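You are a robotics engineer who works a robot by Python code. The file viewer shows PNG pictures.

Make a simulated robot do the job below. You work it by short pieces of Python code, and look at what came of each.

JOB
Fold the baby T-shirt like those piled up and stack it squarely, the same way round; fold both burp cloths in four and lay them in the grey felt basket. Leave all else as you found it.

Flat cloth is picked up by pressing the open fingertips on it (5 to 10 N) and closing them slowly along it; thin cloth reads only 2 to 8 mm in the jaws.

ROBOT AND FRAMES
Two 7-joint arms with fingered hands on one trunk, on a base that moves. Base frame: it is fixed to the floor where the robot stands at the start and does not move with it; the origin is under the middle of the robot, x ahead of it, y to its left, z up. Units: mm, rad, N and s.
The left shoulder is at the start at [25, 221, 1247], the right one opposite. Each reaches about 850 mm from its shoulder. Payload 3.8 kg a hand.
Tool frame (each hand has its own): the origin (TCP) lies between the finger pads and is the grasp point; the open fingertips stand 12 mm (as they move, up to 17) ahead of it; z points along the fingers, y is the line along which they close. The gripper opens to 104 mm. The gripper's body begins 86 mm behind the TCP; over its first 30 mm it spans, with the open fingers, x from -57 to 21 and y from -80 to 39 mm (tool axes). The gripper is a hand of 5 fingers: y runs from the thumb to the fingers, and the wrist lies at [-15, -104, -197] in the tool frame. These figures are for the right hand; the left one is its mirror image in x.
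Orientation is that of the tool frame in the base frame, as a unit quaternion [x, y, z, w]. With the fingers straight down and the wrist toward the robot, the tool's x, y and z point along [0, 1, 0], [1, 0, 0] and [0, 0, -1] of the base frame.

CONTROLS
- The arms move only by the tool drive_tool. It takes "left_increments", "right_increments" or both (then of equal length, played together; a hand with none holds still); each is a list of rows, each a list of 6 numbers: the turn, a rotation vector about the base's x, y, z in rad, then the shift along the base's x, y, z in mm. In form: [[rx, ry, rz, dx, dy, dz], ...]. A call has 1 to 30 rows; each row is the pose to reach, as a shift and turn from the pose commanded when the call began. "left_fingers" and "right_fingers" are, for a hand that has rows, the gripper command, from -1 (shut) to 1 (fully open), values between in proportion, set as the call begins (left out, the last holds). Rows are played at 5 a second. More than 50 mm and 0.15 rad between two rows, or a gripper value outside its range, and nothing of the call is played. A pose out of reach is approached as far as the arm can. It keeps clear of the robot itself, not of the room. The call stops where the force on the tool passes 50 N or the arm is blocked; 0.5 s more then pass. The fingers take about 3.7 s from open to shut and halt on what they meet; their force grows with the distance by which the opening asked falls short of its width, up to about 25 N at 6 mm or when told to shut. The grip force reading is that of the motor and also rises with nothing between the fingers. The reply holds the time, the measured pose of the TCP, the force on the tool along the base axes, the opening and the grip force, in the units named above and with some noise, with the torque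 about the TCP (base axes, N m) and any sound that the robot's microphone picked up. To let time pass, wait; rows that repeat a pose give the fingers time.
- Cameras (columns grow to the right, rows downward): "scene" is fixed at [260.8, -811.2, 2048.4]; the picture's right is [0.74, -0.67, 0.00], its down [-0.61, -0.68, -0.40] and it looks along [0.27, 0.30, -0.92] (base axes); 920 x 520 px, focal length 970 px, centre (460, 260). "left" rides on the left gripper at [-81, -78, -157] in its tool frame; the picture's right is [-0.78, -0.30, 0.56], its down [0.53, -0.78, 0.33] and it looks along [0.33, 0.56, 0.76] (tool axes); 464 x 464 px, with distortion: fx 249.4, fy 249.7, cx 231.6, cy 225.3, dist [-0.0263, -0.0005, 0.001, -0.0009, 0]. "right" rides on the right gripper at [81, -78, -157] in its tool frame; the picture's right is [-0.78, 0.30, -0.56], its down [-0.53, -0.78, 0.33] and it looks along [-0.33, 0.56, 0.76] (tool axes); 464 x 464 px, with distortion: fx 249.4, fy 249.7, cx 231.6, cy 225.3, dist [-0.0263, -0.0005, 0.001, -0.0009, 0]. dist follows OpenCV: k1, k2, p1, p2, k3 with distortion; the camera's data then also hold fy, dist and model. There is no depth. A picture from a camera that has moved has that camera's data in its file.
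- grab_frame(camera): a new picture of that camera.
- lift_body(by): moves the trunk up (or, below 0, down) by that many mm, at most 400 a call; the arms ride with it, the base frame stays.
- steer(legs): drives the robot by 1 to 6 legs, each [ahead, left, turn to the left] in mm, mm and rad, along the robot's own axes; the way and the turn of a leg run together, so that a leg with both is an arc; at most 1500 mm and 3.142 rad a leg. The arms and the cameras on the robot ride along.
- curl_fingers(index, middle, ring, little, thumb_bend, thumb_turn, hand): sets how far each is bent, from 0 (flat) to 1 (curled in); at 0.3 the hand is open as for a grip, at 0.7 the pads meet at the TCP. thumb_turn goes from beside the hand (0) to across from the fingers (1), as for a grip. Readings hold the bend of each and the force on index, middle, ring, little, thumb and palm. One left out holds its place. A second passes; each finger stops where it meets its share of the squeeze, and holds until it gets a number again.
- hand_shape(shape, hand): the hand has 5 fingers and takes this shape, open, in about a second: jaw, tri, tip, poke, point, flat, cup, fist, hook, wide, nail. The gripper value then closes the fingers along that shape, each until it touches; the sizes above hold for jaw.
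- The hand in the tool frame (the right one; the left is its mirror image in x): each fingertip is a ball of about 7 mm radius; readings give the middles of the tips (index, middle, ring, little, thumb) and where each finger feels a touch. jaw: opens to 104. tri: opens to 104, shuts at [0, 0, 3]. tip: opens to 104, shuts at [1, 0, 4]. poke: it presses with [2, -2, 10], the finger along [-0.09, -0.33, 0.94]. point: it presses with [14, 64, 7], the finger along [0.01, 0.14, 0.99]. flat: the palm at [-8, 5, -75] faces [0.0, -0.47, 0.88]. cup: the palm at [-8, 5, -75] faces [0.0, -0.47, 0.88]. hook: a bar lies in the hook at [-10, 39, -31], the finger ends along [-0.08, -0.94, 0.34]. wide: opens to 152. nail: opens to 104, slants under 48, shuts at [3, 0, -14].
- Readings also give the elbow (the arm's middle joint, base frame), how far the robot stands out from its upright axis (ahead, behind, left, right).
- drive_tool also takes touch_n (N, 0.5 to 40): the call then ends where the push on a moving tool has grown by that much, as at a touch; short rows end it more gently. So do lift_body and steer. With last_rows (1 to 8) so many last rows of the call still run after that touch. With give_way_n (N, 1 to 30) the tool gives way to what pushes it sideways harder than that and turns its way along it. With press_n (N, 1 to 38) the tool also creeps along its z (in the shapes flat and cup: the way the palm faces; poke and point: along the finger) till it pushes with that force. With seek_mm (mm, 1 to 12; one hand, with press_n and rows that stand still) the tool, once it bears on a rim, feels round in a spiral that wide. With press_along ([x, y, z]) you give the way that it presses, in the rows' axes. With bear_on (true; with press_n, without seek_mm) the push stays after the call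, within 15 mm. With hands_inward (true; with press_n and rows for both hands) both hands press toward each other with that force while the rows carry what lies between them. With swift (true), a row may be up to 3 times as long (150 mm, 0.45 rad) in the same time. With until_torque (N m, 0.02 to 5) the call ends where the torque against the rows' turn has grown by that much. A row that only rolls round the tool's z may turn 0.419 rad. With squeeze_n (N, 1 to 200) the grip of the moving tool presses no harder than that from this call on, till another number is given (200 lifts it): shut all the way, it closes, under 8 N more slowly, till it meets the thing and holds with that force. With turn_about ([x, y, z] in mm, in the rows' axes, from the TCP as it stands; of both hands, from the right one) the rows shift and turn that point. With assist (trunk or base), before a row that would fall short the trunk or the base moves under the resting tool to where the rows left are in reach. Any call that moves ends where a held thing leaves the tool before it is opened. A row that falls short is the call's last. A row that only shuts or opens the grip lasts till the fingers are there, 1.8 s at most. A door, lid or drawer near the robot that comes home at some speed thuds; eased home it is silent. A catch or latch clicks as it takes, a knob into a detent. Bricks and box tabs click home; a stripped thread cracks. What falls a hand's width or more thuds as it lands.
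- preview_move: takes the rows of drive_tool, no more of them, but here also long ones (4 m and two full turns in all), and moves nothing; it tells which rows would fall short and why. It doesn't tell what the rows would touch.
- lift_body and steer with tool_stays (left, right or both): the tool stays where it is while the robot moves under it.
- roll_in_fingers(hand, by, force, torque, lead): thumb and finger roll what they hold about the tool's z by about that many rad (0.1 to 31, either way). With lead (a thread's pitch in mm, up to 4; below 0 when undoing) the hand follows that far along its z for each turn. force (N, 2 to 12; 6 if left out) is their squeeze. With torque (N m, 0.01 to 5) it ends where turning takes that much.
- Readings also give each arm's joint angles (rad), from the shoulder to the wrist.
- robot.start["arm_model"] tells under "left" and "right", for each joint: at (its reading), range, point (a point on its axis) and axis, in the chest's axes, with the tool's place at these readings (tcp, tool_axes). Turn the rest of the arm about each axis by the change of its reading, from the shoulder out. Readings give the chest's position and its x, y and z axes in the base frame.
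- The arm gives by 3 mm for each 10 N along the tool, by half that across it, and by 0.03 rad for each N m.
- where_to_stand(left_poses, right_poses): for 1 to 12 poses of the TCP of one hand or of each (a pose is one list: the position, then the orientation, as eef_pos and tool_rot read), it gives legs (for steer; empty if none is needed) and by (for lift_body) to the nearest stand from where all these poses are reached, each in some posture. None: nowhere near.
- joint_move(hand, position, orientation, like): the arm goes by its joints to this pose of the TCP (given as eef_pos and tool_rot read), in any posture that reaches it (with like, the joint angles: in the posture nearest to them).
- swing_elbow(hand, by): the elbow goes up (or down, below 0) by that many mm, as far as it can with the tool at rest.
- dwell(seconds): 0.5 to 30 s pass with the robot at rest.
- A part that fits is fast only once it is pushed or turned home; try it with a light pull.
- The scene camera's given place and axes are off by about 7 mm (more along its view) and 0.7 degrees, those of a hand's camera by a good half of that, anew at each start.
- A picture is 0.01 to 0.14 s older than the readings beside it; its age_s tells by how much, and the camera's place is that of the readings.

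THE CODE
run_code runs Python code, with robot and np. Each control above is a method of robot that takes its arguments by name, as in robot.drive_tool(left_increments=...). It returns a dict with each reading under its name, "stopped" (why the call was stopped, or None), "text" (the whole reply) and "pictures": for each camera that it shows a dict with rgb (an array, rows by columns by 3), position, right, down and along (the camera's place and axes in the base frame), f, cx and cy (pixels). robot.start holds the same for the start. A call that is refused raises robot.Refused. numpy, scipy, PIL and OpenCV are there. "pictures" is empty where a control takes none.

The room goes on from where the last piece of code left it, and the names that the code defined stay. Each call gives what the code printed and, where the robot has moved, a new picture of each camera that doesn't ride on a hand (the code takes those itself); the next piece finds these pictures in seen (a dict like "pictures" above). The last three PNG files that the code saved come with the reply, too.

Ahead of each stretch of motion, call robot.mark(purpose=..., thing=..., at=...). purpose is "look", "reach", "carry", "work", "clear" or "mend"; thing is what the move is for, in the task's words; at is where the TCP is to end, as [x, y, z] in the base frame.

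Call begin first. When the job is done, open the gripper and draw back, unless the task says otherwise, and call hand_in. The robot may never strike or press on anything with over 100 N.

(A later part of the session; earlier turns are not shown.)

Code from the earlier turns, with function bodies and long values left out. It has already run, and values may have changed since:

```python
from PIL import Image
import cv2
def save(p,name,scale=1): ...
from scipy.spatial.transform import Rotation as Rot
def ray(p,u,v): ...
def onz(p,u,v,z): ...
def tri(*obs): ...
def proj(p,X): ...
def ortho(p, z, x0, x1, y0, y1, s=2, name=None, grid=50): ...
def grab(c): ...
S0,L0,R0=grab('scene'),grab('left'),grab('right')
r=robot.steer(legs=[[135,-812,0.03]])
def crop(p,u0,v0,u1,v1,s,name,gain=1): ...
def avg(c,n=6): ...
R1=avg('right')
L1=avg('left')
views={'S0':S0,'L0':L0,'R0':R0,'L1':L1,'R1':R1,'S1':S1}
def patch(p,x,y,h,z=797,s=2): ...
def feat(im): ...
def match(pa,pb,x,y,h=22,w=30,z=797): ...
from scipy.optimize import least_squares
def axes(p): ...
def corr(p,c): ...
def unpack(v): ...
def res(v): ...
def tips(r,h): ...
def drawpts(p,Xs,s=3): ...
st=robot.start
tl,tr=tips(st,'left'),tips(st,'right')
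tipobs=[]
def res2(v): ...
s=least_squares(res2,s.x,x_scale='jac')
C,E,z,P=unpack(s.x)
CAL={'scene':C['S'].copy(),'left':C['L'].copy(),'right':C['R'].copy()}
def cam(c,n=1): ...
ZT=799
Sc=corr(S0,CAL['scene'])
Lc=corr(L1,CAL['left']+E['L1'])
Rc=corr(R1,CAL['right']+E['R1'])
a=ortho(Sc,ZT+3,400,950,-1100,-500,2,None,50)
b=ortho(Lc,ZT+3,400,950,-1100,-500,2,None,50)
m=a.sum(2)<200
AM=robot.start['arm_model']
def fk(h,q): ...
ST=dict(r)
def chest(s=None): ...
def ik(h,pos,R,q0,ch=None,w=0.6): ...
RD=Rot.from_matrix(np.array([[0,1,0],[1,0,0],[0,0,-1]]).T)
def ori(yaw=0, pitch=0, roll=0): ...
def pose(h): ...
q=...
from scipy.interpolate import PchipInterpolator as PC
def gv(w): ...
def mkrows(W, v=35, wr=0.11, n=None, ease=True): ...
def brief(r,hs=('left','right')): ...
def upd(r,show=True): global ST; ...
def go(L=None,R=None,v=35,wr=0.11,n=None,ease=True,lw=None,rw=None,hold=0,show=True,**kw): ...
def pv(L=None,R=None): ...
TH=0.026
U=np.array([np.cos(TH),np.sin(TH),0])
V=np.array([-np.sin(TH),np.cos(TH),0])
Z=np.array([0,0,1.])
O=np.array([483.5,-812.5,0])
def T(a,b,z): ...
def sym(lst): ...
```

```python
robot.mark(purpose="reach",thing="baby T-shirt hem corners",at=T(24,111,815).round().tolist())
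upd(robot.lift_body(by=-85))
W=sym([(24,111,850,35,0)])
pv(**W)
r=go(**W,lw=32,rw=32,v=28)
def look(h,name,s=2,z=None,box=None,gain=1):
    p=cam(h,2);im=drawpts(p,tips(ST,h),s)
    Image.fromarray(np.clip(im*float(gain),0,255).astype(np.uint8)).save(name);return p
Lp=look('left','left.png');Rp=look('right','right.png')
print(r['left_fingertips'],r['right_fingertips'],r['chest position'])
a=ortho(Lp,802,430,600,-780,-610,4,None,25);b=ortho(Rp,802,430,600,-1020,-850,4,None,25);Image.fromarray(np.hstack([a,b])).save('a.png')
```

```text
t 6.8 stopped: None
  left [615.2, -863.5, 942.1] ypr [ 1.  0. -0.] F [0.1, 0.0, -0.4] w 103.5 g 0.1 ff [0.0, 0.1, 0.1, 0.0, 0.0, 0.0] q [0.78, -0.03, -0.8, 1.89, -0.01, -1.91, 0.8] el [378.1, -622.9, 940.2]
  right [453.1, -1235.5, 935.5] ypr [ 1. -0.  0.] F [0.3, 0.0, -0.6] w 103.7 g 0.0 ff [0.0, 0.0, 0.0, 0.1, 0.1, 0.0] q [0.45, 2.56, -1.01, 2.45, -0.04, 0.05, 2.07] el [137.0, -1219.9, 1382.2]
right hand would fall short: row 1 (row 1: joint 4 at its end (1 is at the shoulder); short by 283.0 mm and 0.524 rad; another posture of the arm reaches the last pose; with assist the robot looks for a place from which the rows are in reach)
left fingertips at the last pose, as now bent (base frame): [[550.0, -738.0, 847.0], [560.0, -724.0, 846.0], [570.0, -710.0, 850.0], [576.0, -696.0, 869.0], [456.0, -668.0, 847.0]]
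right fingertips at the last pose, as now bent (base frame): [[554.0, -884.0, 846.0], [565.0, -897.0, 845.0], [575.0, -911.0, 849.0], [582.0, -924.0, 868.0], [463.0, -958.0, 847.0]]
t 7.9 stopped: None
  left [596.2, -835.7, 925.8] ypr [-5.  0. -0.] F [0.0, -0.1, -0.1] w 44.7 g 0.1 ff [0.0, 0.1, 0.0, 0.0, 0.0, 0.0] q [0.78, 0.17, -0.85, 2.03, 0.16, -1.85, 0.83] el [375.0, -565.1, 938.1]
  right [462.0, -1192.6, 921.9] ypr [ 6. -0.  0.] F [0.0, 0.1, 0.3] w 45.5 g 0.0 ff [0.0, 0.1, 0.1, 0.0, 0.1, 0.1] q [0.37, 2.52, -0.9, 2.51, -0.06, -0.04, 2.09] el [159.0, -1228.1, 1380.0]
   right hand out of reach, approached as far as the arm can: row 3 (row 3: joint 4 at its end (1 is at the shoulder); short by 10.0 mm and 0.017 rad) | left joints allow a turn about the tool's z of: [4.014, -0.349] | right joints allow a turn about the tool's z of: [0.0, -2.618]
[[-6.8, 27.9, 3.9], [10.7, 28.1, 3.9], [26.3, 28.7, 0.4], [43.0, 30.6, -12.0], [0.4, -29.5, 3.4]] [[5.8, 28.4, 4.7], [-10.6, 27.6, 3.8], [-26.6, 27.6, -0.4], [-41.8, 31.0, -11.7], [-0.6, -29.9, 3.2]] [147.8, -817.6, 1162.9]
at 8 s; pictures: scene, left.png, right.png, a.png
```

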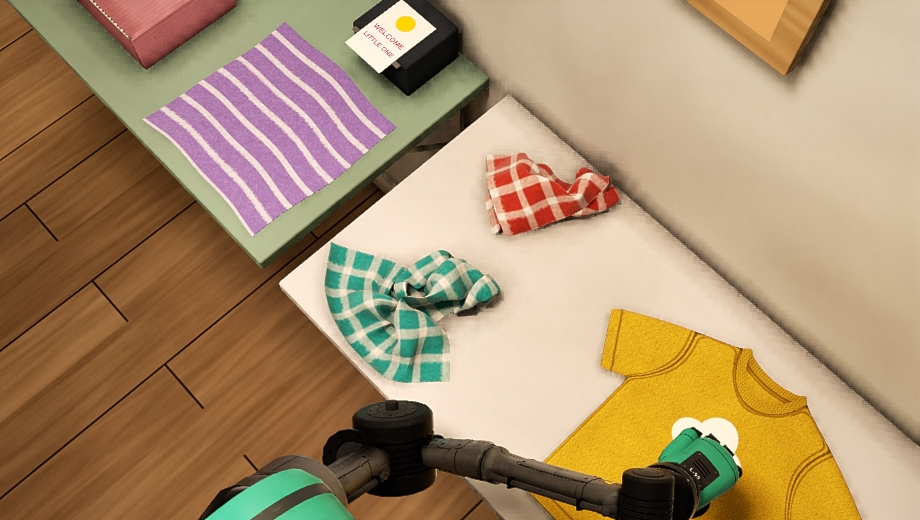

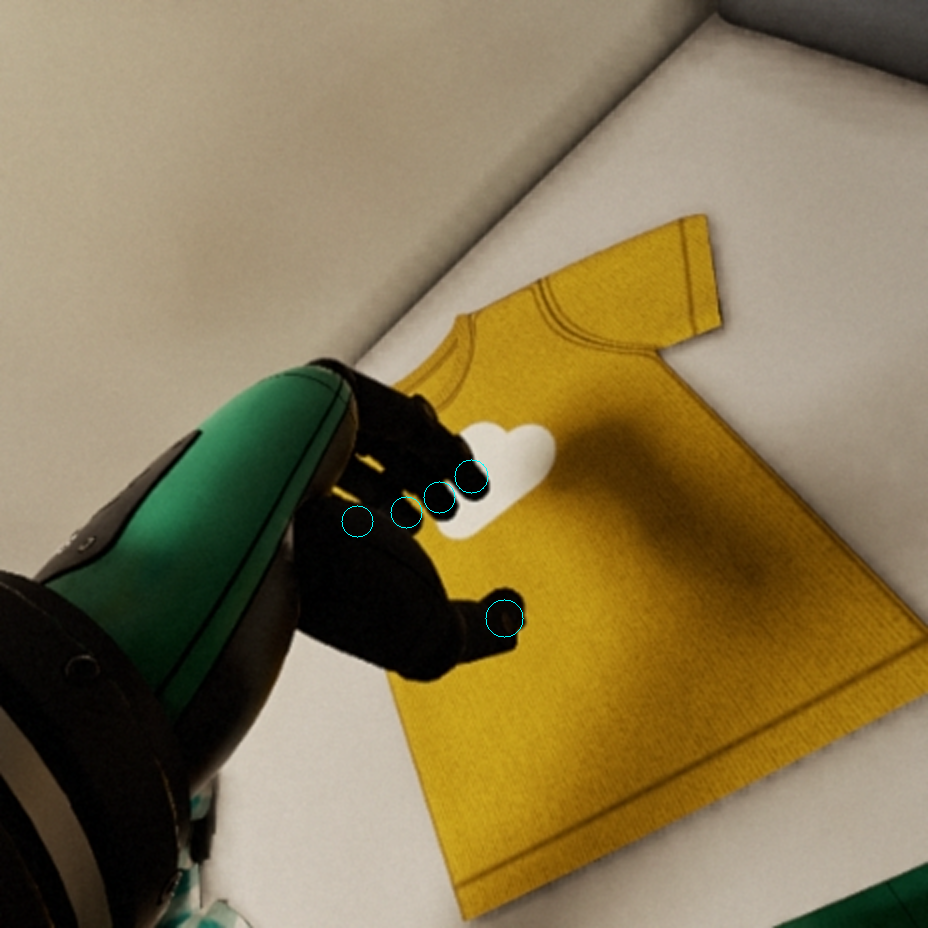

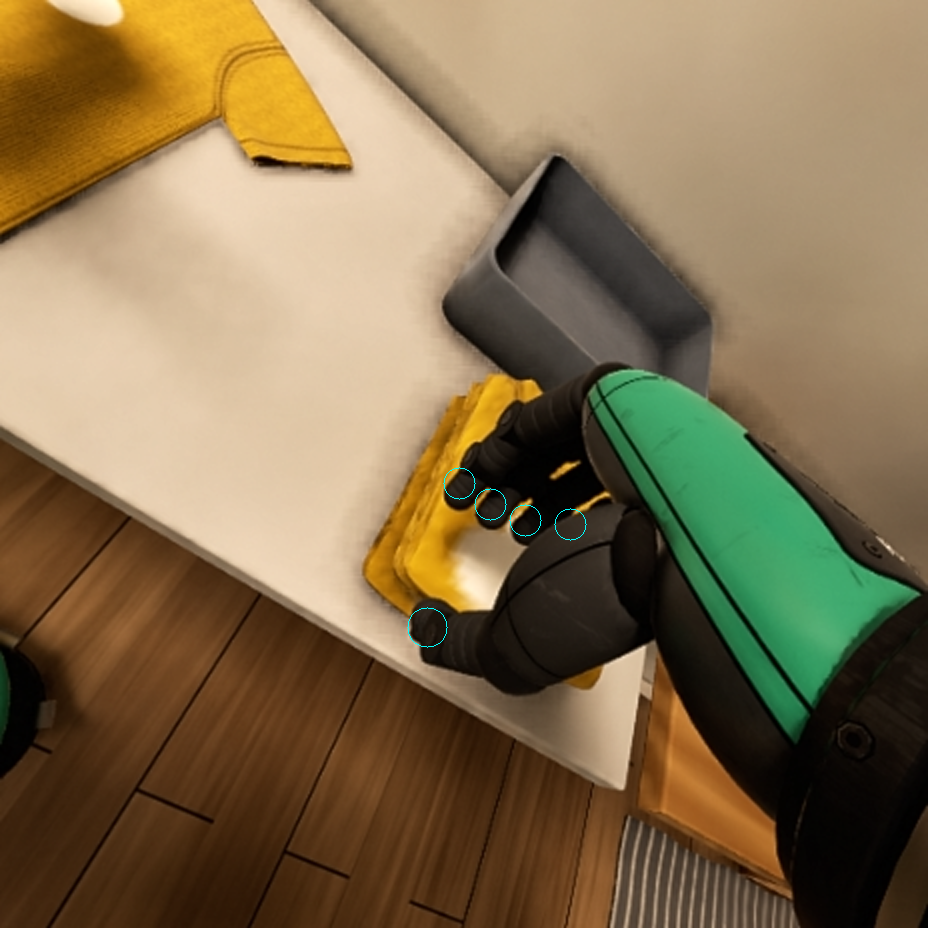

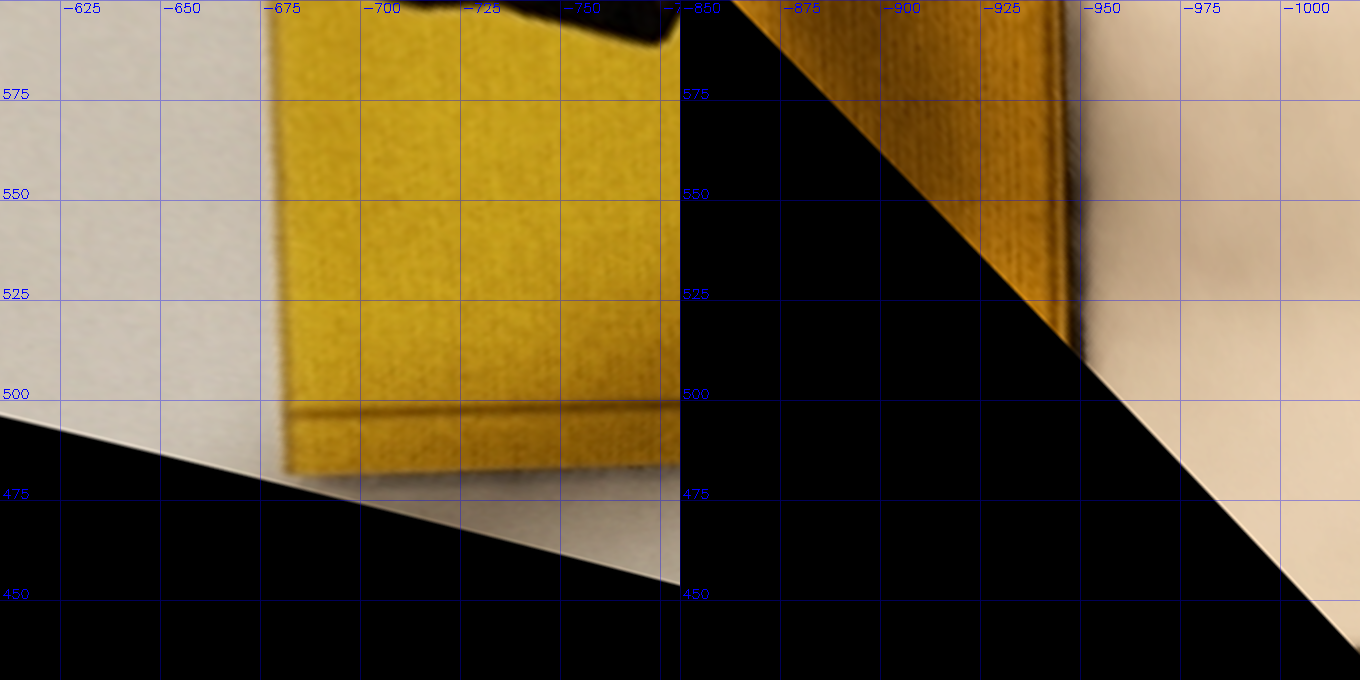

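```python
for q4 in (0.1,0.4,0.8,2.3,2.4,2.5):
    q=np.array([0.3,0.7,-0.7,q4,0,0,0]);pts=fk('left',q)[2];print(q4,np.linalg.norm(pts[5]-pts[1]).round())
def wd(h,p,R,s=None):
    cp,cR=chest(s);sg=1 if h=='left' else -1
    return round(float(np.linalg.norm(np.array(p)+R.apply([15*sg,-104,-197])-(cp+cR@np.array([39.8,221*sg,0])))))
def chk(L=None,R=None,q0=None,ch=None):
    out={}
    for h,w in(('left',L),('right',R)):
        if not w: continue
        q=np.array(ST[h+'_joint angles']) if q0 is None else np.array(q0)
        for p,Rr in w:
            q,e,el=ik(h,p,Rr,q,ch);print(h[0],np.round(p),'d',wd(h,p,Rr),q.round(2),round(e,1),el);out.setdefault(h,q)
    return out
Q=chk(**sym([(24,111,880,45,0),(24,111,812,45,0),(70,108,900,45,0),(70,108,1000,45,0),(30,108,1100,45,0),(-10,108,1165,45,0),(60,108,1080,45,0),(200,108,950,45,0),(345,108,820,35,0)]),q0=[0.6,1,-1,2.2,0.6,-1,0.5])
print(ST['chest axes'],ST['trunk travel left (down, up)'])
```

```text
0.1 622.0
0.4 619.0
0.8 594.0
2.3 309.0
2.4 282.0
2.5 254.0
l [ 505. -701.  880.] d 269 [ 0.77  1.18 -0.93  2.45  0.93 -1.06  0.42] 0.0 [ 274. -334. 1060.]
l [ 505. -701.  812.] d 297 [ 0.64  1.13 -1.01  2.35  0.74 -0.93  0.41] 0.0 [ 264. -340. 1038.]
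l [ 551. -703.  900.] d 309 [ 0.93  1.09 -0.97  2.3   1.04 -1.1   0.35] 0.0 [ 305. -347. 1060.]
l [ 551. -703. 1000.] d 305 [ 1.29  1.1  -1.01  2.31  1.33 -1.24  0.39] 0.0 [ 327. -344. 1111.]
l [ 511. -704. 1100.] d 298 [ 1.69  1.13 -1.05  2.34  1.64 -1.36  0.48] 0.0 [ 328. -340. 1171.]
l [ 471. -705. 1165.] d 303 [ 1.96  1.12 -1.06  2.32  1.86 -1.45  0.55] 0.0 [ 322. -342. 1210.]
l [ 541. -703. 1080.] d 316 [ 1.76  1.12 -1.22  2.27  1.6  -1.26  0.42] 0.0 [ 330. -342. 1177.]
l [ 681. -699.  950.] d 432 [ 1.46  0.88 -1.3   1.8   1.36 -1.04  0.13] 0.0 [ 383. -385. 1115.]
l [ 826. -696.  820.] d 581 [ 1.3   0.4  -1.23  0.93  1.27 -0.84 -0.16] 0.0 [ 443. -504. 1057.]
r [ 510. -923.  880.] d 273 [ 0.77  1.17 -0.92  2.43  0.95 -1.05  0.39] 0.0 [  290. -1296.  1060.]
r [ 510. -923.  812.] d 300 [ 0.64  1.13 -1.01  2.33  0.77 -0.92  0.37] 0.0 [  280. -1290.  1038.]
r [ 556. -919.  900.] d 313 [ 0.93  1.08 -0.97  2.29  1.06 -1.09  0.32] 0.0 [  321. -1282.  1060.]
r [ 556. -919. 1000.] d 309 [ 1.29  1.1  -1.    2.3   1.34 -1.23  0.36] 0.0 [  344. -1284.  1111.]
r [ 516. -920. 1100.] d 301 [ 1.68  1.13 -1.05  2.33  1.65 -1.35  0.45] 0.0 [  343. -1288.  1170.]
r [ 476. -921. 1165.] d 305 [ 1.94  1.12 -1.05  2.32  1.86 -1.45  0.52] 0.0 [  337. -1287.  1209.]
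r [ 546. -919. 1080.] d 320 [ 1.75  1.12 -1.22  2.26  1.61 -1.26  0.39] 0.0 [  347. -1286.  1176.]
r [ 686. -915.  950.] d 436 [ 1.45  0.87 -1.3   1.78  1.37 -1.04  0.1 ] 0.0 [  400. -1239.  1115.]
r [ 831. -911.  820.] d 585 [ 1.3   0.37 -1.22  0.89  1.28 -0.85 -0.2 ] 0.0 [  456. -1114.  1057.]
[[0.9915, 0.0158, -0.1291], [-0.016, 0.9999, -0.0003], [0.129, 0.0024, 0.9916]] [-235.0, 221.0]
at 8 s; pictures: none, as the robot has not moved
```

```python
def jpath(h,q1,n=10):
    q0=np.array(ST[h+'_joint angles']);cp,cR=chest()
    for s_ in np.linspace(0,1,n+1):
        p,Rm,pts,_=fk(h,q0+(q1-q0)*s_);print(round(s_,1),(cp+cR@p).round(),'z_tool',(cR@Rm)[:,2].round(2),'el',(cp+cR@pts[3]).round())
jpath('right',Q['right'])
pv(L=sym([(24,111,870,45,0)])['L'])
```

```text
0.0 [  462. -1192.   922.] z_tool [-0.01  0.01 -1.  ] el [  159. -1227.  1380.]
0.1 [  487. -1177.   916.] z_tool [ 0.08  0.02 -1.  ] el [  158. -1256.  1352.]
0.2 [  508. -1162.   910.] z_tool [ 0.14  0.03 -0.99] el [  160. -1280.  1321.]
0.3 [  524. -1145.   903.] z_tool [ 0.18  0.03 -0.98] el [  166. -1300.  1288.]
0.4 [  537. -1124.   894.] z_tool [ 0.19  0.02 -0.98] el [  175. -1315.  1253.]
0.5 [  544. -1100.   886.] z_tool [ 0.18  0.02 -0.98] el [  188. -1325.  1217.]
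0.6 [  548. -1071.   879.] z_tool [ 0.16  0.02 -0.99] el [  203. -1330.  1182.]
0.7 [  546. -1037.   873.] z_tool [ 0.12  0.02 -0.99] el [  222. -1330.  1148.]
0.8 [  539. -1000.   871.] z_tool [ 0.07  0.02 -1.  ] el [  243. -1324.  1116.]
0.9 [ 527. -962.  873.] z_tool [ 0.03  0.01 -1.  ] el [  266. -1313.  1087.]
1.0 [ 510. -923.  880.] z_tool [-0. -0. -1.] el [  290. -1296.  1060.]
every row is in reach
left fingertips at the last pose, as now bent (base frame): [[519.0, -722.0, 866.0], [530.0, -710.0, 866.0], [542.0, -699.0, 870.0], [555.0, -690.0, 882.0], [486.0, -683.0, 867.0]]
at 8 s; pictures: scene
```

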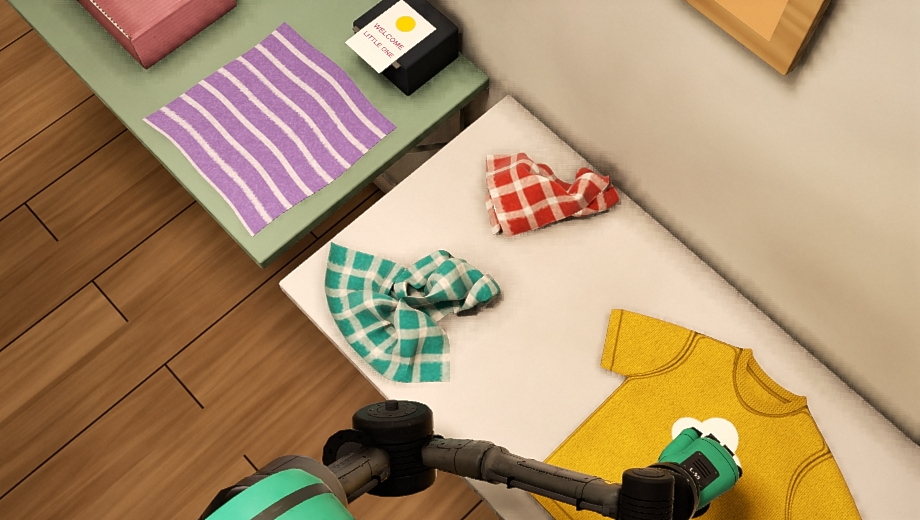

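```python
robot.mark(purpose="reach",thing="baby T-shirt hem corners",at=T(24,111,815).round().tolist())
W=sym([(24,111,865,45,0)])
for h,k in(('left','L'),('right','R')):
    p,Rr=W[k][0];q,e,el=ik(h,p,Rr,Q[h])
    upd(robot.joint_move(hand=h,position=p.tolist(),orientation=Rr.as_quat().tolist(),like=q.tolist()),h=='right')
Lp=look('left','left.png');Rp=look('right','right.png')
def ov(p,z,x0,x1,y0,y1,s,marks=(),grid=25):
    im=ortho(p,z,x0,x1,y0,y1,s,None,grid)
    for X in marks: cv2.circle(im,(int((y1-X[1])*s),int((x1-X[0])*s)),int(7*s),(255,0,0),1)
    return im
print(ST['left_fingertips'],ST['right_fingertips'])
Image.fromarray(np.hstack([ov(Lp,802,430,600,-780,-610,4,tips(ST,'left')),ov(Rp,802,430,600,-1020,-850,4,tips(ST,'right'))])).save('a.png')
```

```text
t 13.3 stopped: None
  left [505.2, -700.6, 864.9] ypr [-43.   0.   0.] F [0.2, -0.3, -0.3] w 31.7 g 0.0 ff [0.1, 0.0, 0.0, 0.0, 0.0, 0.0] q [0.74, 1.17, -0.95, 2.43, 0.88, -1.03, 0.42] el [271.1, -335.0, 1056.1]
  right [510.4, -922.8, 864.4] ypr [47.  0. -0.] F [0.2, 0.0, -0.1] w 32.0 g 0.1 ff [0.0, 0.1, 0.1, 0.1, 0.0, 0.1] q [0.74, 1.17, -0.94, 2.42, 0.9, -1.02, 0.38] el [286.9, -1296.0, 1055.0]
[[-5.4, 22.9, 4.1], [11.2, 23.3, 4.2], [27.6, 24.0, -0.5], [42.6, 26.4, -11.7], [-0.1, -23.6, 3.3]] [[6.0, 22.8, 3.4], [-11.2, 23.0, 4.2], [-26.5, 24.0, -0.8], [-41.4, 26.2, -12.0], [0.2, -24.1, 3.4]]
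at 13 s; pictures: scene, left.png, right.png, a.png
```

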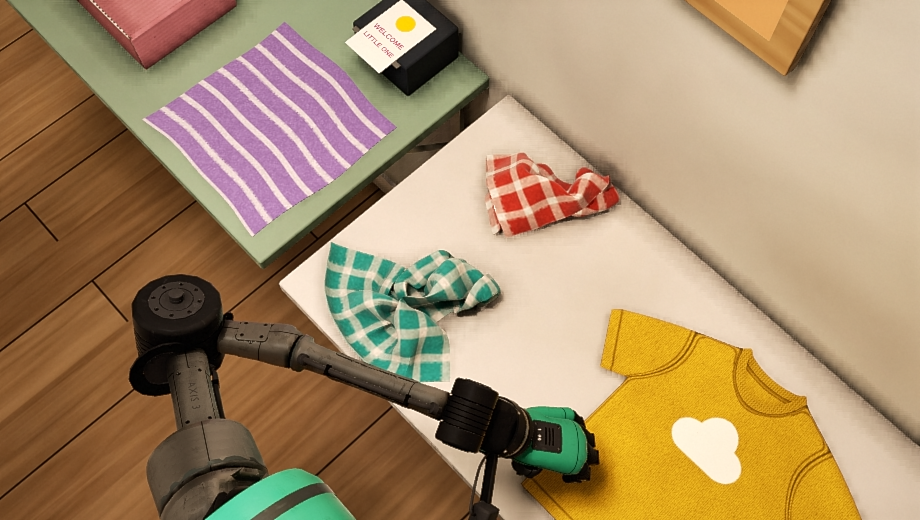

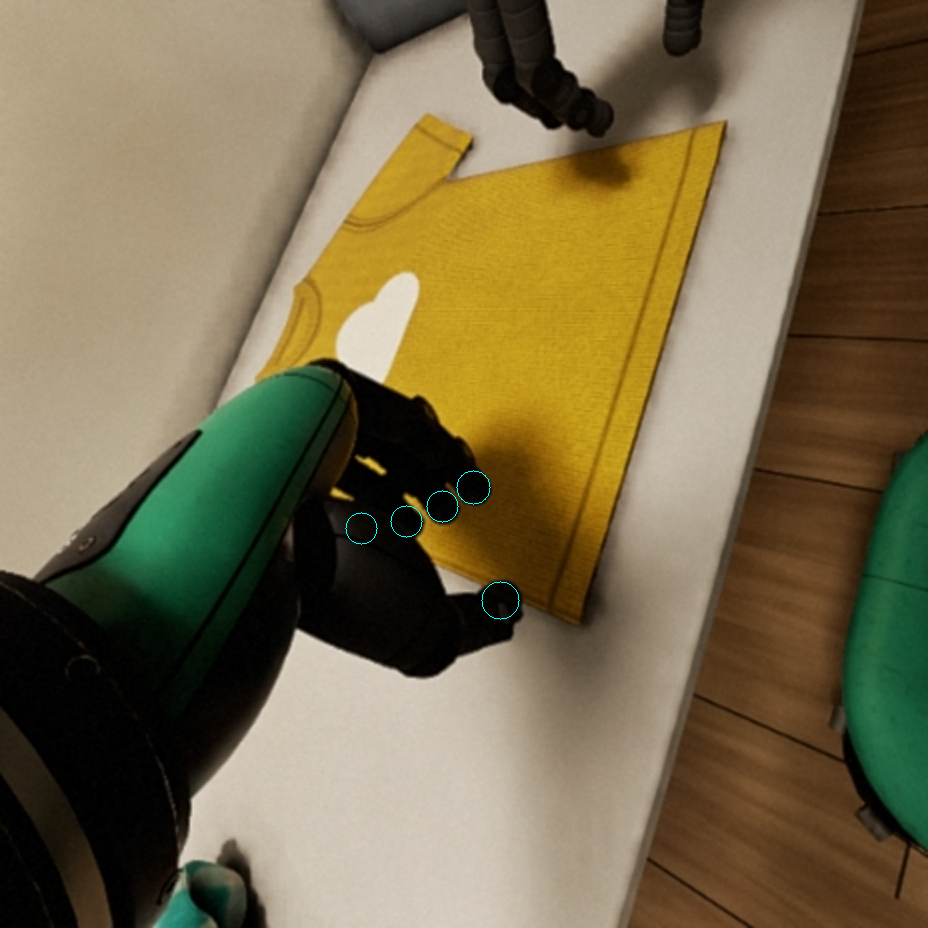

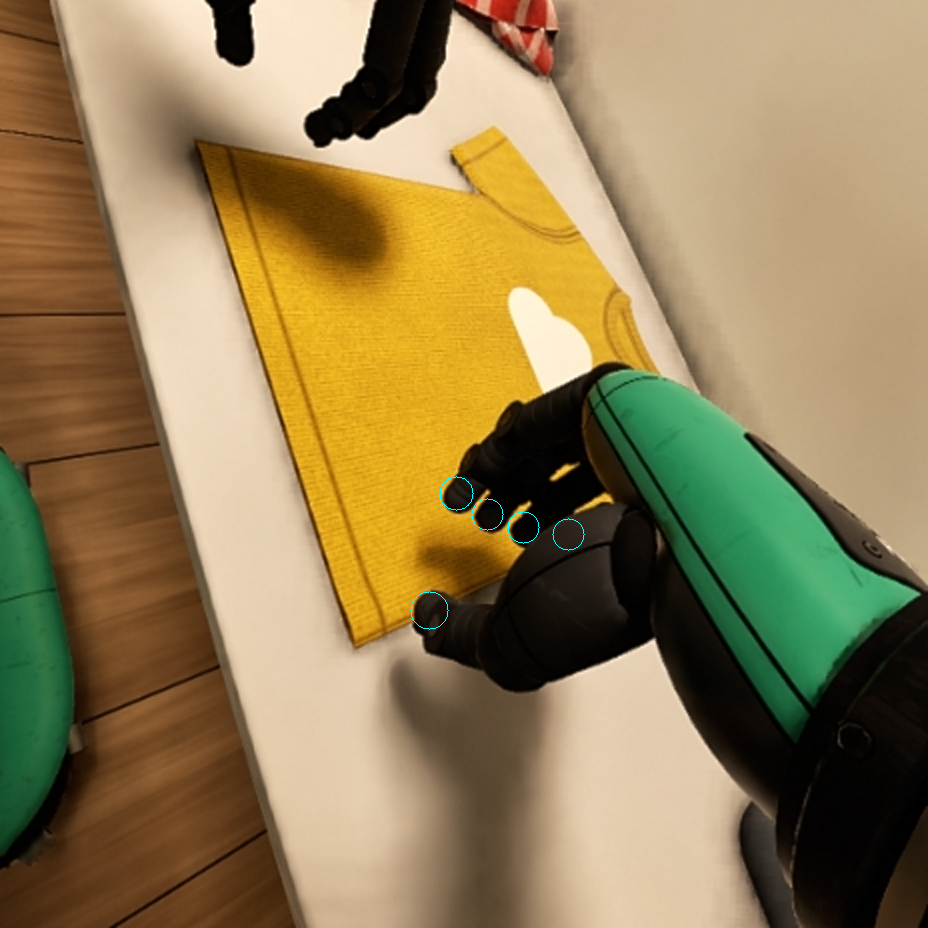

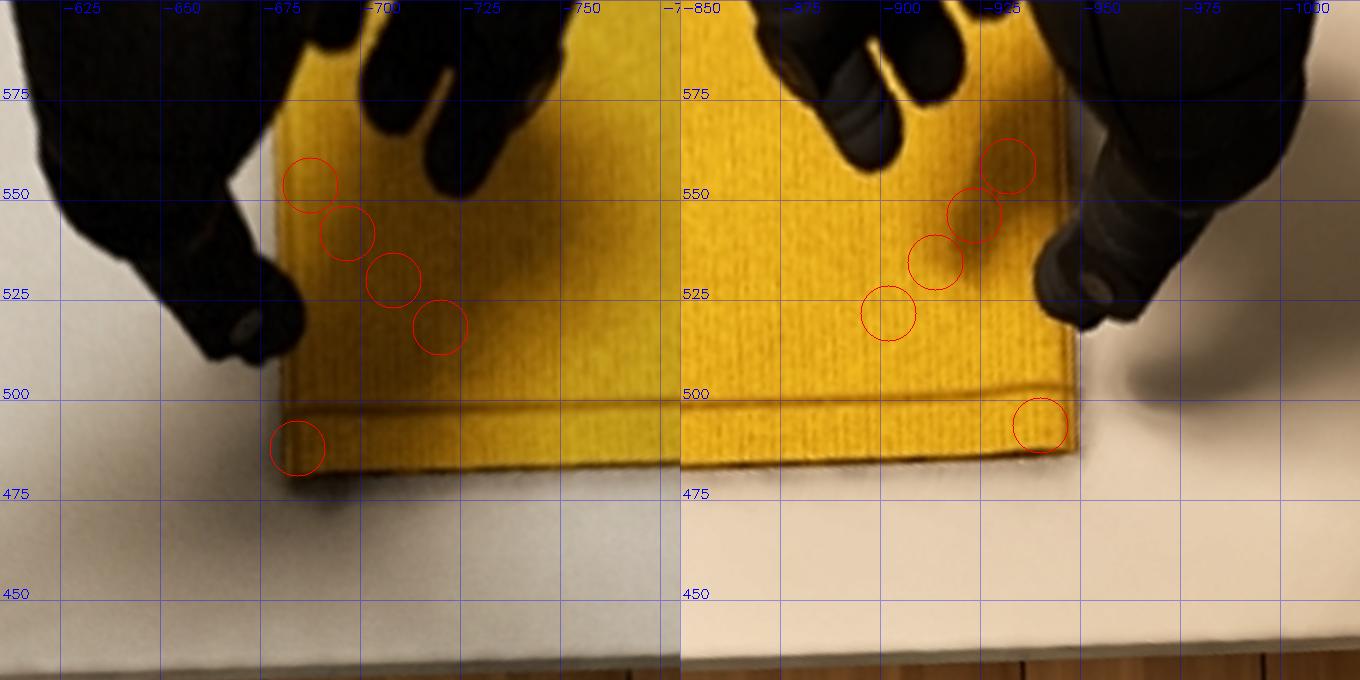

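```python
pl,Rl=pose('left');pr,Rr=pose('right')
go(L=[([pl[0]+2,pl[1]-5,822],None)],R=[([pr[0]+1,pr[1],822],None)],v=18,show=False)
z6=[[0]*6]*6
r=upd(robot.drive_tool(left_increments=z6,right_increments=z6,press_n=7))
print(r['text'])
```

```text
t 16.2 stopped: None
  left [506.7, -706.3, 815.6] ypr [-43.   1.   0.] F [0.3, 0.2, 7.8] w 31.5 g 0.1 ff [0.1, 0.0, 0.0, 0.0, 0.0, 0.0] q [0.65, 1.12, -1.02, 2.35, 0.73, -0.94, 0.42] el [268.0, -343.0, 1035.0]
  right [511.3, -922.5, 814.4] ypr [47.  0. -0.] F [-0.2, -0.4, 8.0] w 31.2 g 0.1 ff [0.0, 0.1, 0.0, 0.0, 0.0, 0.1] q [0.64, 1.13, -1.0, 2.34, 0.76, -0.92, 0.37] el [281.1, -1291.1, 1038.0]
   left joints allow a turn about the tool's z of: [3.665, -1.745] | right joints allow a turn about the tool's z of: [1.396, -3.665]
time: 16.2
left_eef_pos: [506.7, -706.3, 815.6]
left_tool_rot: [0.918, 0.396, 0.004, 0.004]
left_ft_force: [0.3, 0.2, 7.8]
left_mean force: [0.4, -0.21, 4.85]
left_moment: [-0.07, -0.05, 0.0]
left_width: 31.5
left_grasp_force: 0.1
left_shape: jaw
left_bend: [0.58, 0.58, 0.57, 0.57, 0.58, 1.0]
left_finger forces: [0.1, 0.0, 0.0, 0.0, 0.0, 0.0]
left_fingertips: [[-6.0, 22.0, 4.3], [11.2, 23.3, 4.2], [27.6, 24.0, -0.5], [42.6, 26.4, -11.7], [-0.1, -23.6, 3.3]]
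left_joint angles: [0.646, 1.115, -1.016, 2.346, 0.73, -0.939, 0.421]
left_elbow: [268.0, -343.0, 1035.0]
right_eef_pos: [511.3, -922.5, 814.4]
right_tool_rot: [0.37, 0.929, 0.003, 0.004]
right_ft_force: [-0.2, -0.4, 8.0]
right_mean force: [0.03, 0.04, 4.25]
right_moment: [0.05, -0.05, -0.02]
right_width: 31.2
right_grasp_force: 0.1
right_shape: jaw
right_bend: [0.58, 0.58, 0.57, 0.58, 0.58, 1.0]
right_finger forces: [0.0, 0.1, 0.0, 0.0, 0.0, 0.1]
right_fingertips: [[5.7, 21.5, 3.6], [-11.2, 23.0, 4.2], [-26.5, 24.0, -0.8], [-41.4, 26.2, -12.0], [0.2, -24.1, 3.4]]
right_joint angles: [0.642, 1.133, -1.005, 2.337, 0.764, -0.918, 0.374]
right_elbow: [281.1, -1291.1, 1038.0]
left joints allow a turn about the tool's z of: [3.665, -1.745]
right joints allow a turn about the tool's z of: [1.396, -3.665]
trunk travel left (down, up): [-235.0, 221.0]
robot x, y, heading: [145.6, -819.9, 0.018]
stands out: [440.0, 340.0, 540.0, 550.0]
chest position: [146.7, -818.0, 1163.2]
chest axes: [[0.9917, 0.016, -0.1278], [-0.0161, 0.9999, 0.0], [0.1278, 0.002, 0.9918]]
at 16 s; pictures: scene
```

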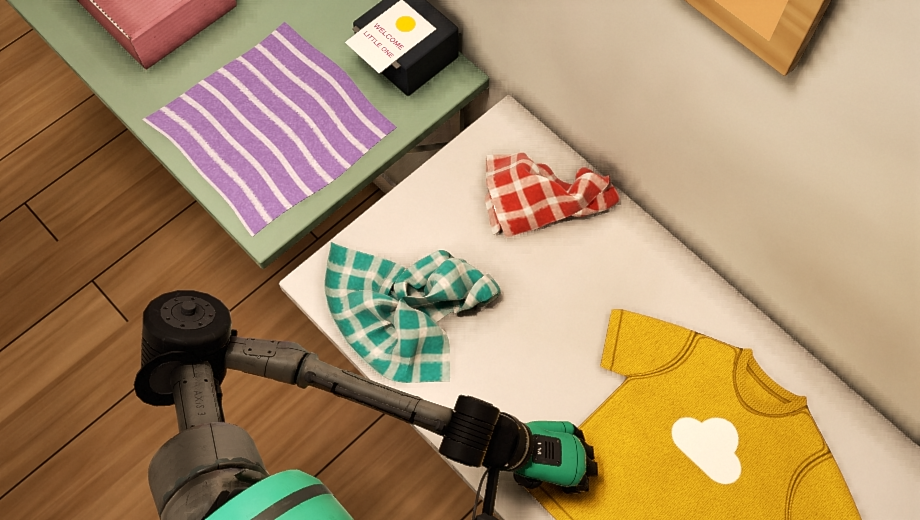

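```python
def closeup(hs,shift=10,n=9,press=7,nmove=5,**kw):
    a={}
    for h in hs:
        y=pose(h)[1].apply([0,1,0]);y[2]=0
        sh=shift[h] if isinstance(shift,dict) else shift
        a[h+'_increments']=[[0,0,0,*(y*sh*min(1,(i+1)/nmove)).round(2)] for i in range(n)];a[h+'_fingers']=-1
    return upd(robot.drive_tool(press_n=press,**a,**kw))
r=closeup(['left','right'],10)
def both(name='a.png',box=(130,150,330,370),s=4):
    global Lp,Rp
    Lp,Rp=cam('left',2),cam('right',2);u0,v0,u1,v1=box
    im=np.hstack([cv2.resize(p['rgb'][v0:v1,u0:u1],None,fx=s,fy=s,interpolation=cv2.INTER_CUBIC) for p in (Lp,Rp)])
    Image.fromarray((255*(im/255.)**0.7).astype(np.uint8)).save(name)
both()
```

```text
t 18.4 stopped: None
  left [513.6, -712.8, 815.4] ypr [-43.   0.   0.] F [0.5, -0.4, 4.9] w 0.0 g 24.9 ff [0.1, 0.0, 0.1, 0.1, 0.0, 0.0] q [0.66, 1.07, -1.02, 2.32, 0.73, -0.97, 0.41] el [275.9, -349.9, 1027.2]
  right [518.3, -914.6, 814.4] ypr [47.  0. -0.] F [-0.5, 0.1, 7.2] w 0.0 g 25.2 ff [0.0, 0.0, 0.1, 0.0, 0.0, 0.0] q [0.66, 1.09, -1.01, 2.31, 0.76, -0.95, 0.37] el [287.9, -1283.9, 1030.0]
   left joints allow a turn about the tool's z of: [3.665, -1.745] | right joints allow a turn about the tool's z of: [1.396, -3.665]
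at 19 s; pictures: scene, a.png
```

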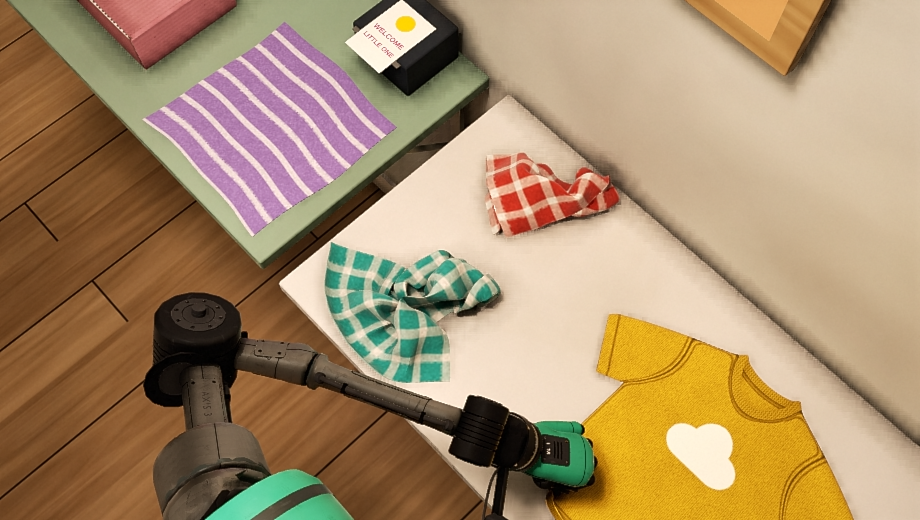

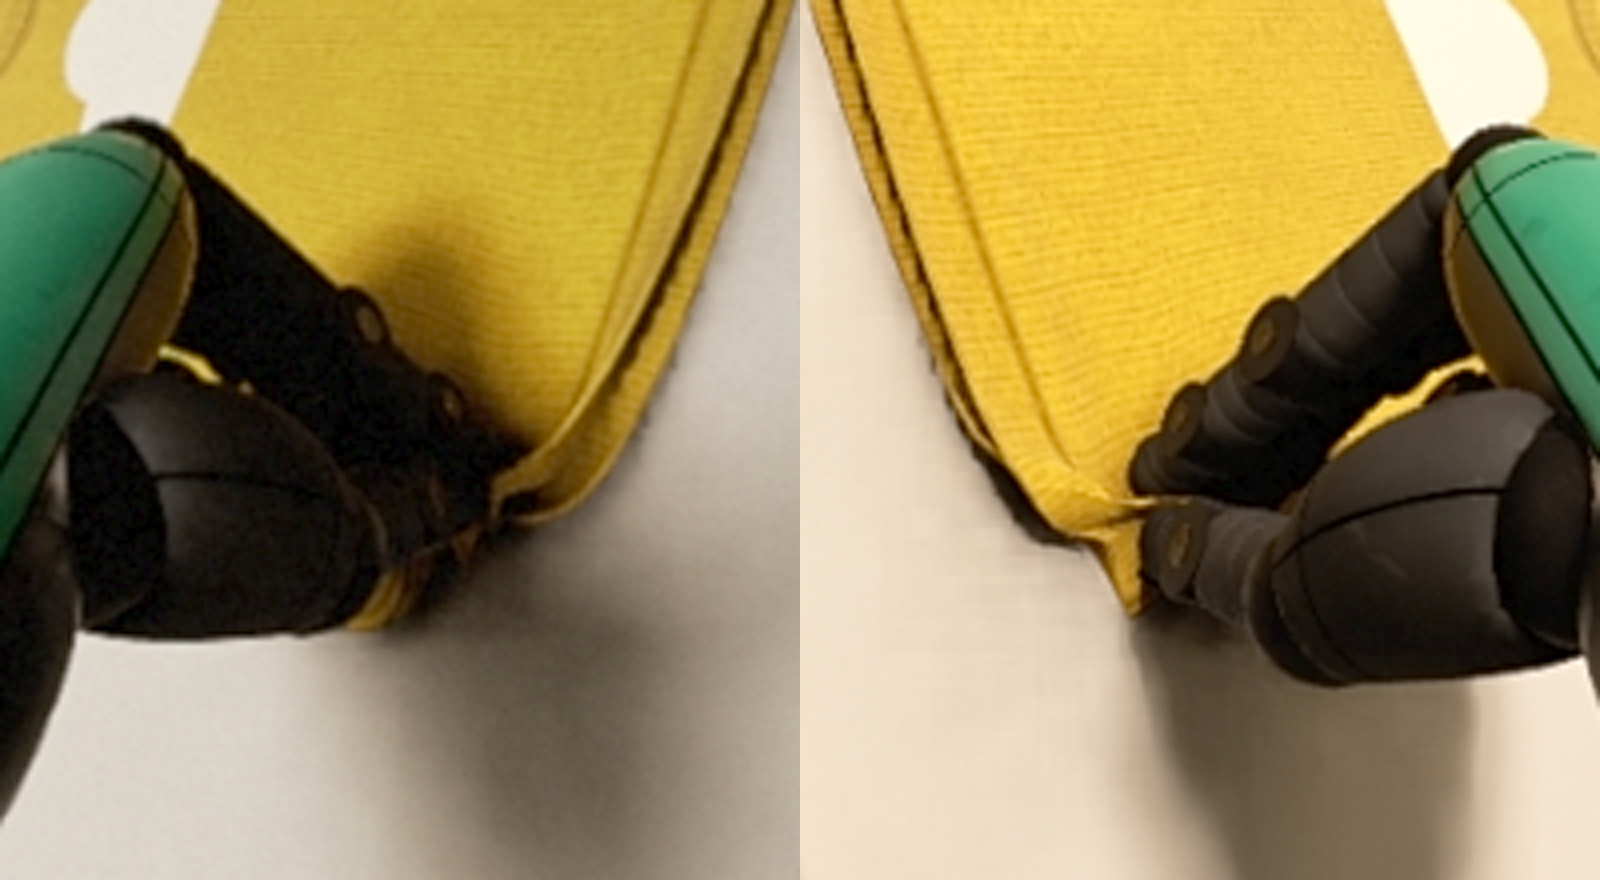

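```python
robot.mark(purpose="work",thing="baby T-shirt (turn it face down)",at=T(345,100,822).round().tolist())
def safe(L=None,R=None):
    kw={}
    for h,w in(('left',L),('right',R)):
        if w:
            p0,R0=pose(h);rows=[];Rl=R0
            for p,Rr in w:
                Rl=Rr if Rr is not None else Rl
                rows.append(np.r_[(Rl*R0.inv()).as_rotvec(),np.array(p)-p0].round(4).tolist())
            kw[h+'_increments']=rows
    t=robot.preview_move(**kw)['text'];ok=t.startswith('every row')
    if not ok: print(t)
    return ok
W=sym([(36,101,850,45,0),(55,101,940,45,0)])
assert safe(**W)
go(**W,v=22)
both(box=(0,0,464,464),s=2)
```

```text
t 21.6 stopped: None
  left [536.6, -710.2, 937.0] ypr [-44.  -0.  -0.] F [0.1, 0.0, -0.2] w 0.0 g 2.7 ff [0.1, 0.1, 0.0, 0.0, 0.1, 0.0] q [0.92, 1.05, -0.84, 2.37, 1.09, -1.24, 0.38] el [309.8, -351.9, 1056.1]
  right [540.9, -912.8, 937.3] ypr [47. -0.  0.] F [0.1, 0.2, -0.3] w 0.0 g 24.9 ff [0.0, 0.0, 0.0, 0.0, 0.0, 0.0] q [0.92, 1.05, -0.84, 2.36, 1.11, -1.23, 0.35] el [325.0, -1277.9, 1055.0]
   left joints allow a turn about the tool's z of: [3.491, -2.269] | right joints allow a turn about the tool's z of: [2.269, -3.491]
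at 22 s; pictures: scene, a.png
```

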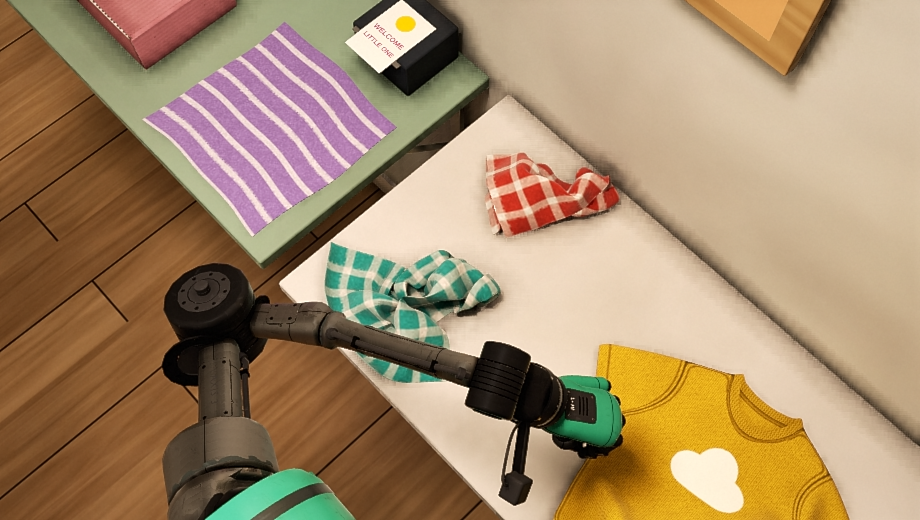

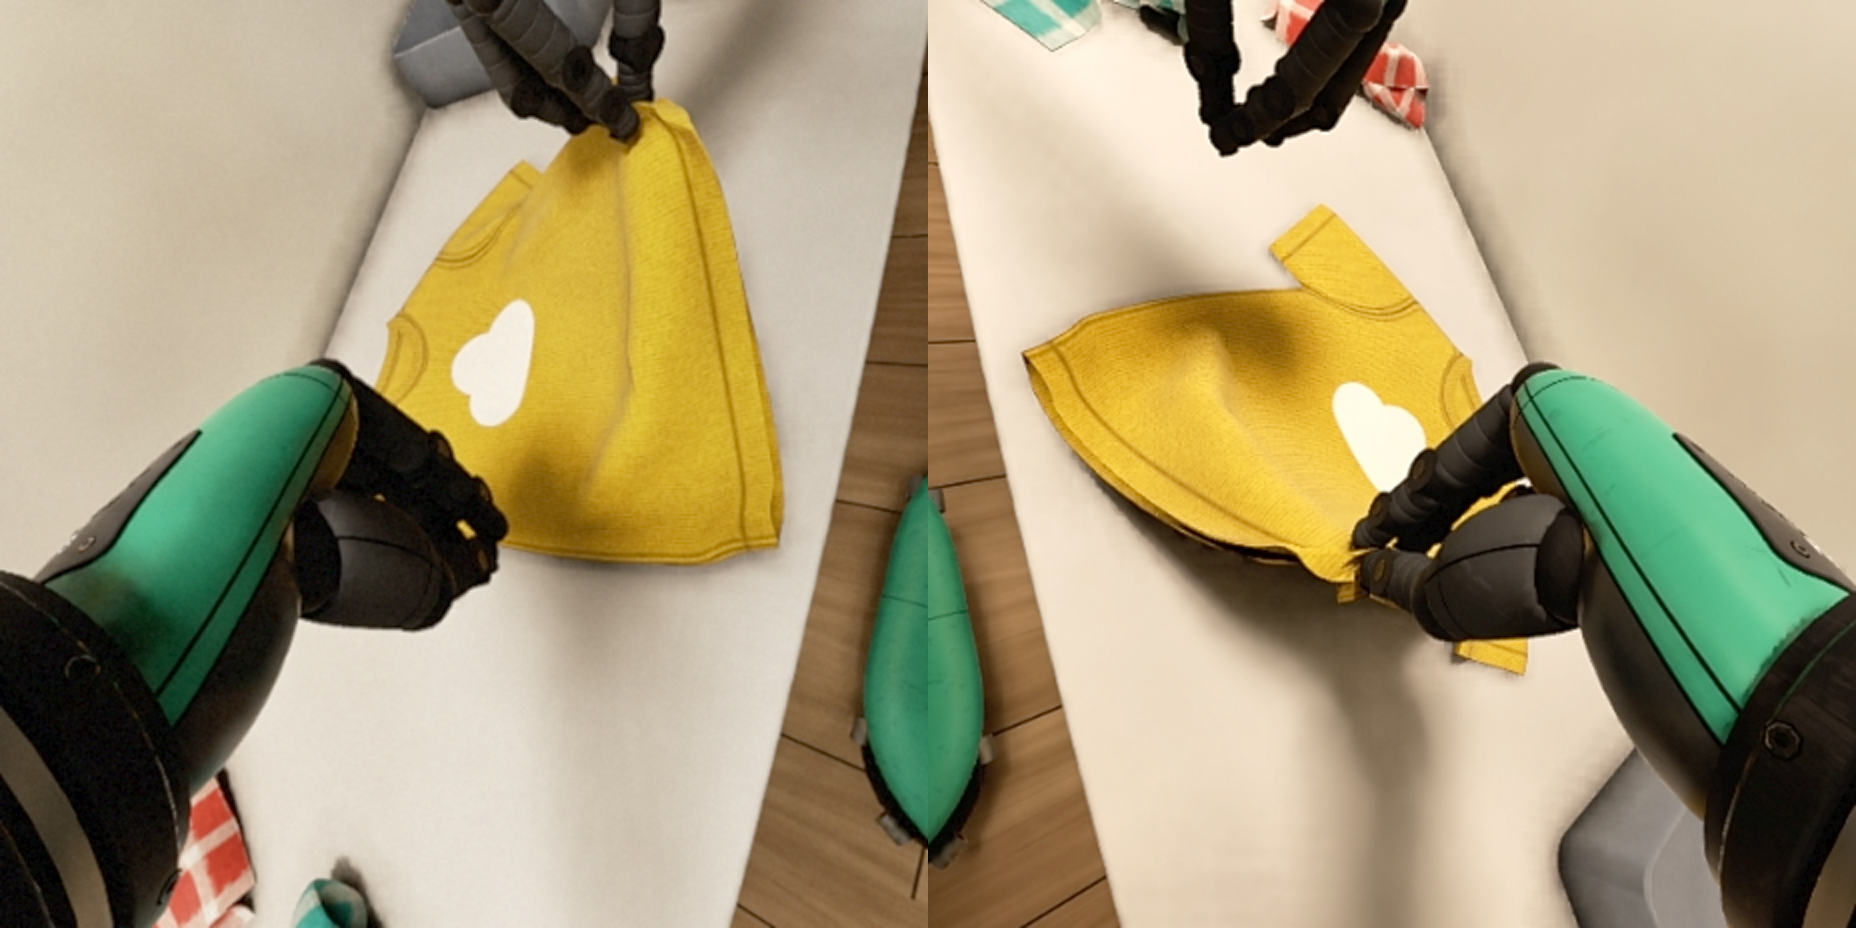

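```python
print(tri((Lp,390,272.5),(Rp,48,176)),tri((Lp,372.5,273),(Rp,64,171.5)))
print('collar L',tri((Rp,(1463-928)/2,177),(cam('scene'),735,373)))
Image.fromarray(np.hstack([ov(Lp,804,420,720,-950,-650,3,tips(ST,'left')),ov(Rp,804,420,720,-950,-650,3,tips(ST,'right'))])).save('a.png')
print(ST['left_fingertips'],ST['right_fingertips'],ST['left_bend'],ST['right_bend'])
```

```text
(array([ 452.4, -758.5,  811.5]), [0.9, 0.9]) (array([ 467.1, -753.4,  811. ]), [0.5, 0.5])
collar L (array([ 797.2, -763.9,  798.4]), [0.4, 0.4])
[[-6.4, 3.5, 4.5], [11.2, 3.2, 3.6], [26.8, 3.6, 0.2], [41.6, 6.7, -11.9], [0.6, -4.3, 1.8]] [[7.3, 2.2, 3.9], [-9.9, 4.4, 3.6], [-27.0, 0.2, 1.3], [-41.7, 2.2, -11.7], [-0.8, -7.3, 3.2]] [0.7, 0.71, 0.71, 0.71, 0.7, 1.0] [0.69, 0.71, 0.72, 0.72, 0.7, 1.0]
at 22 s; pictures: a.png
```

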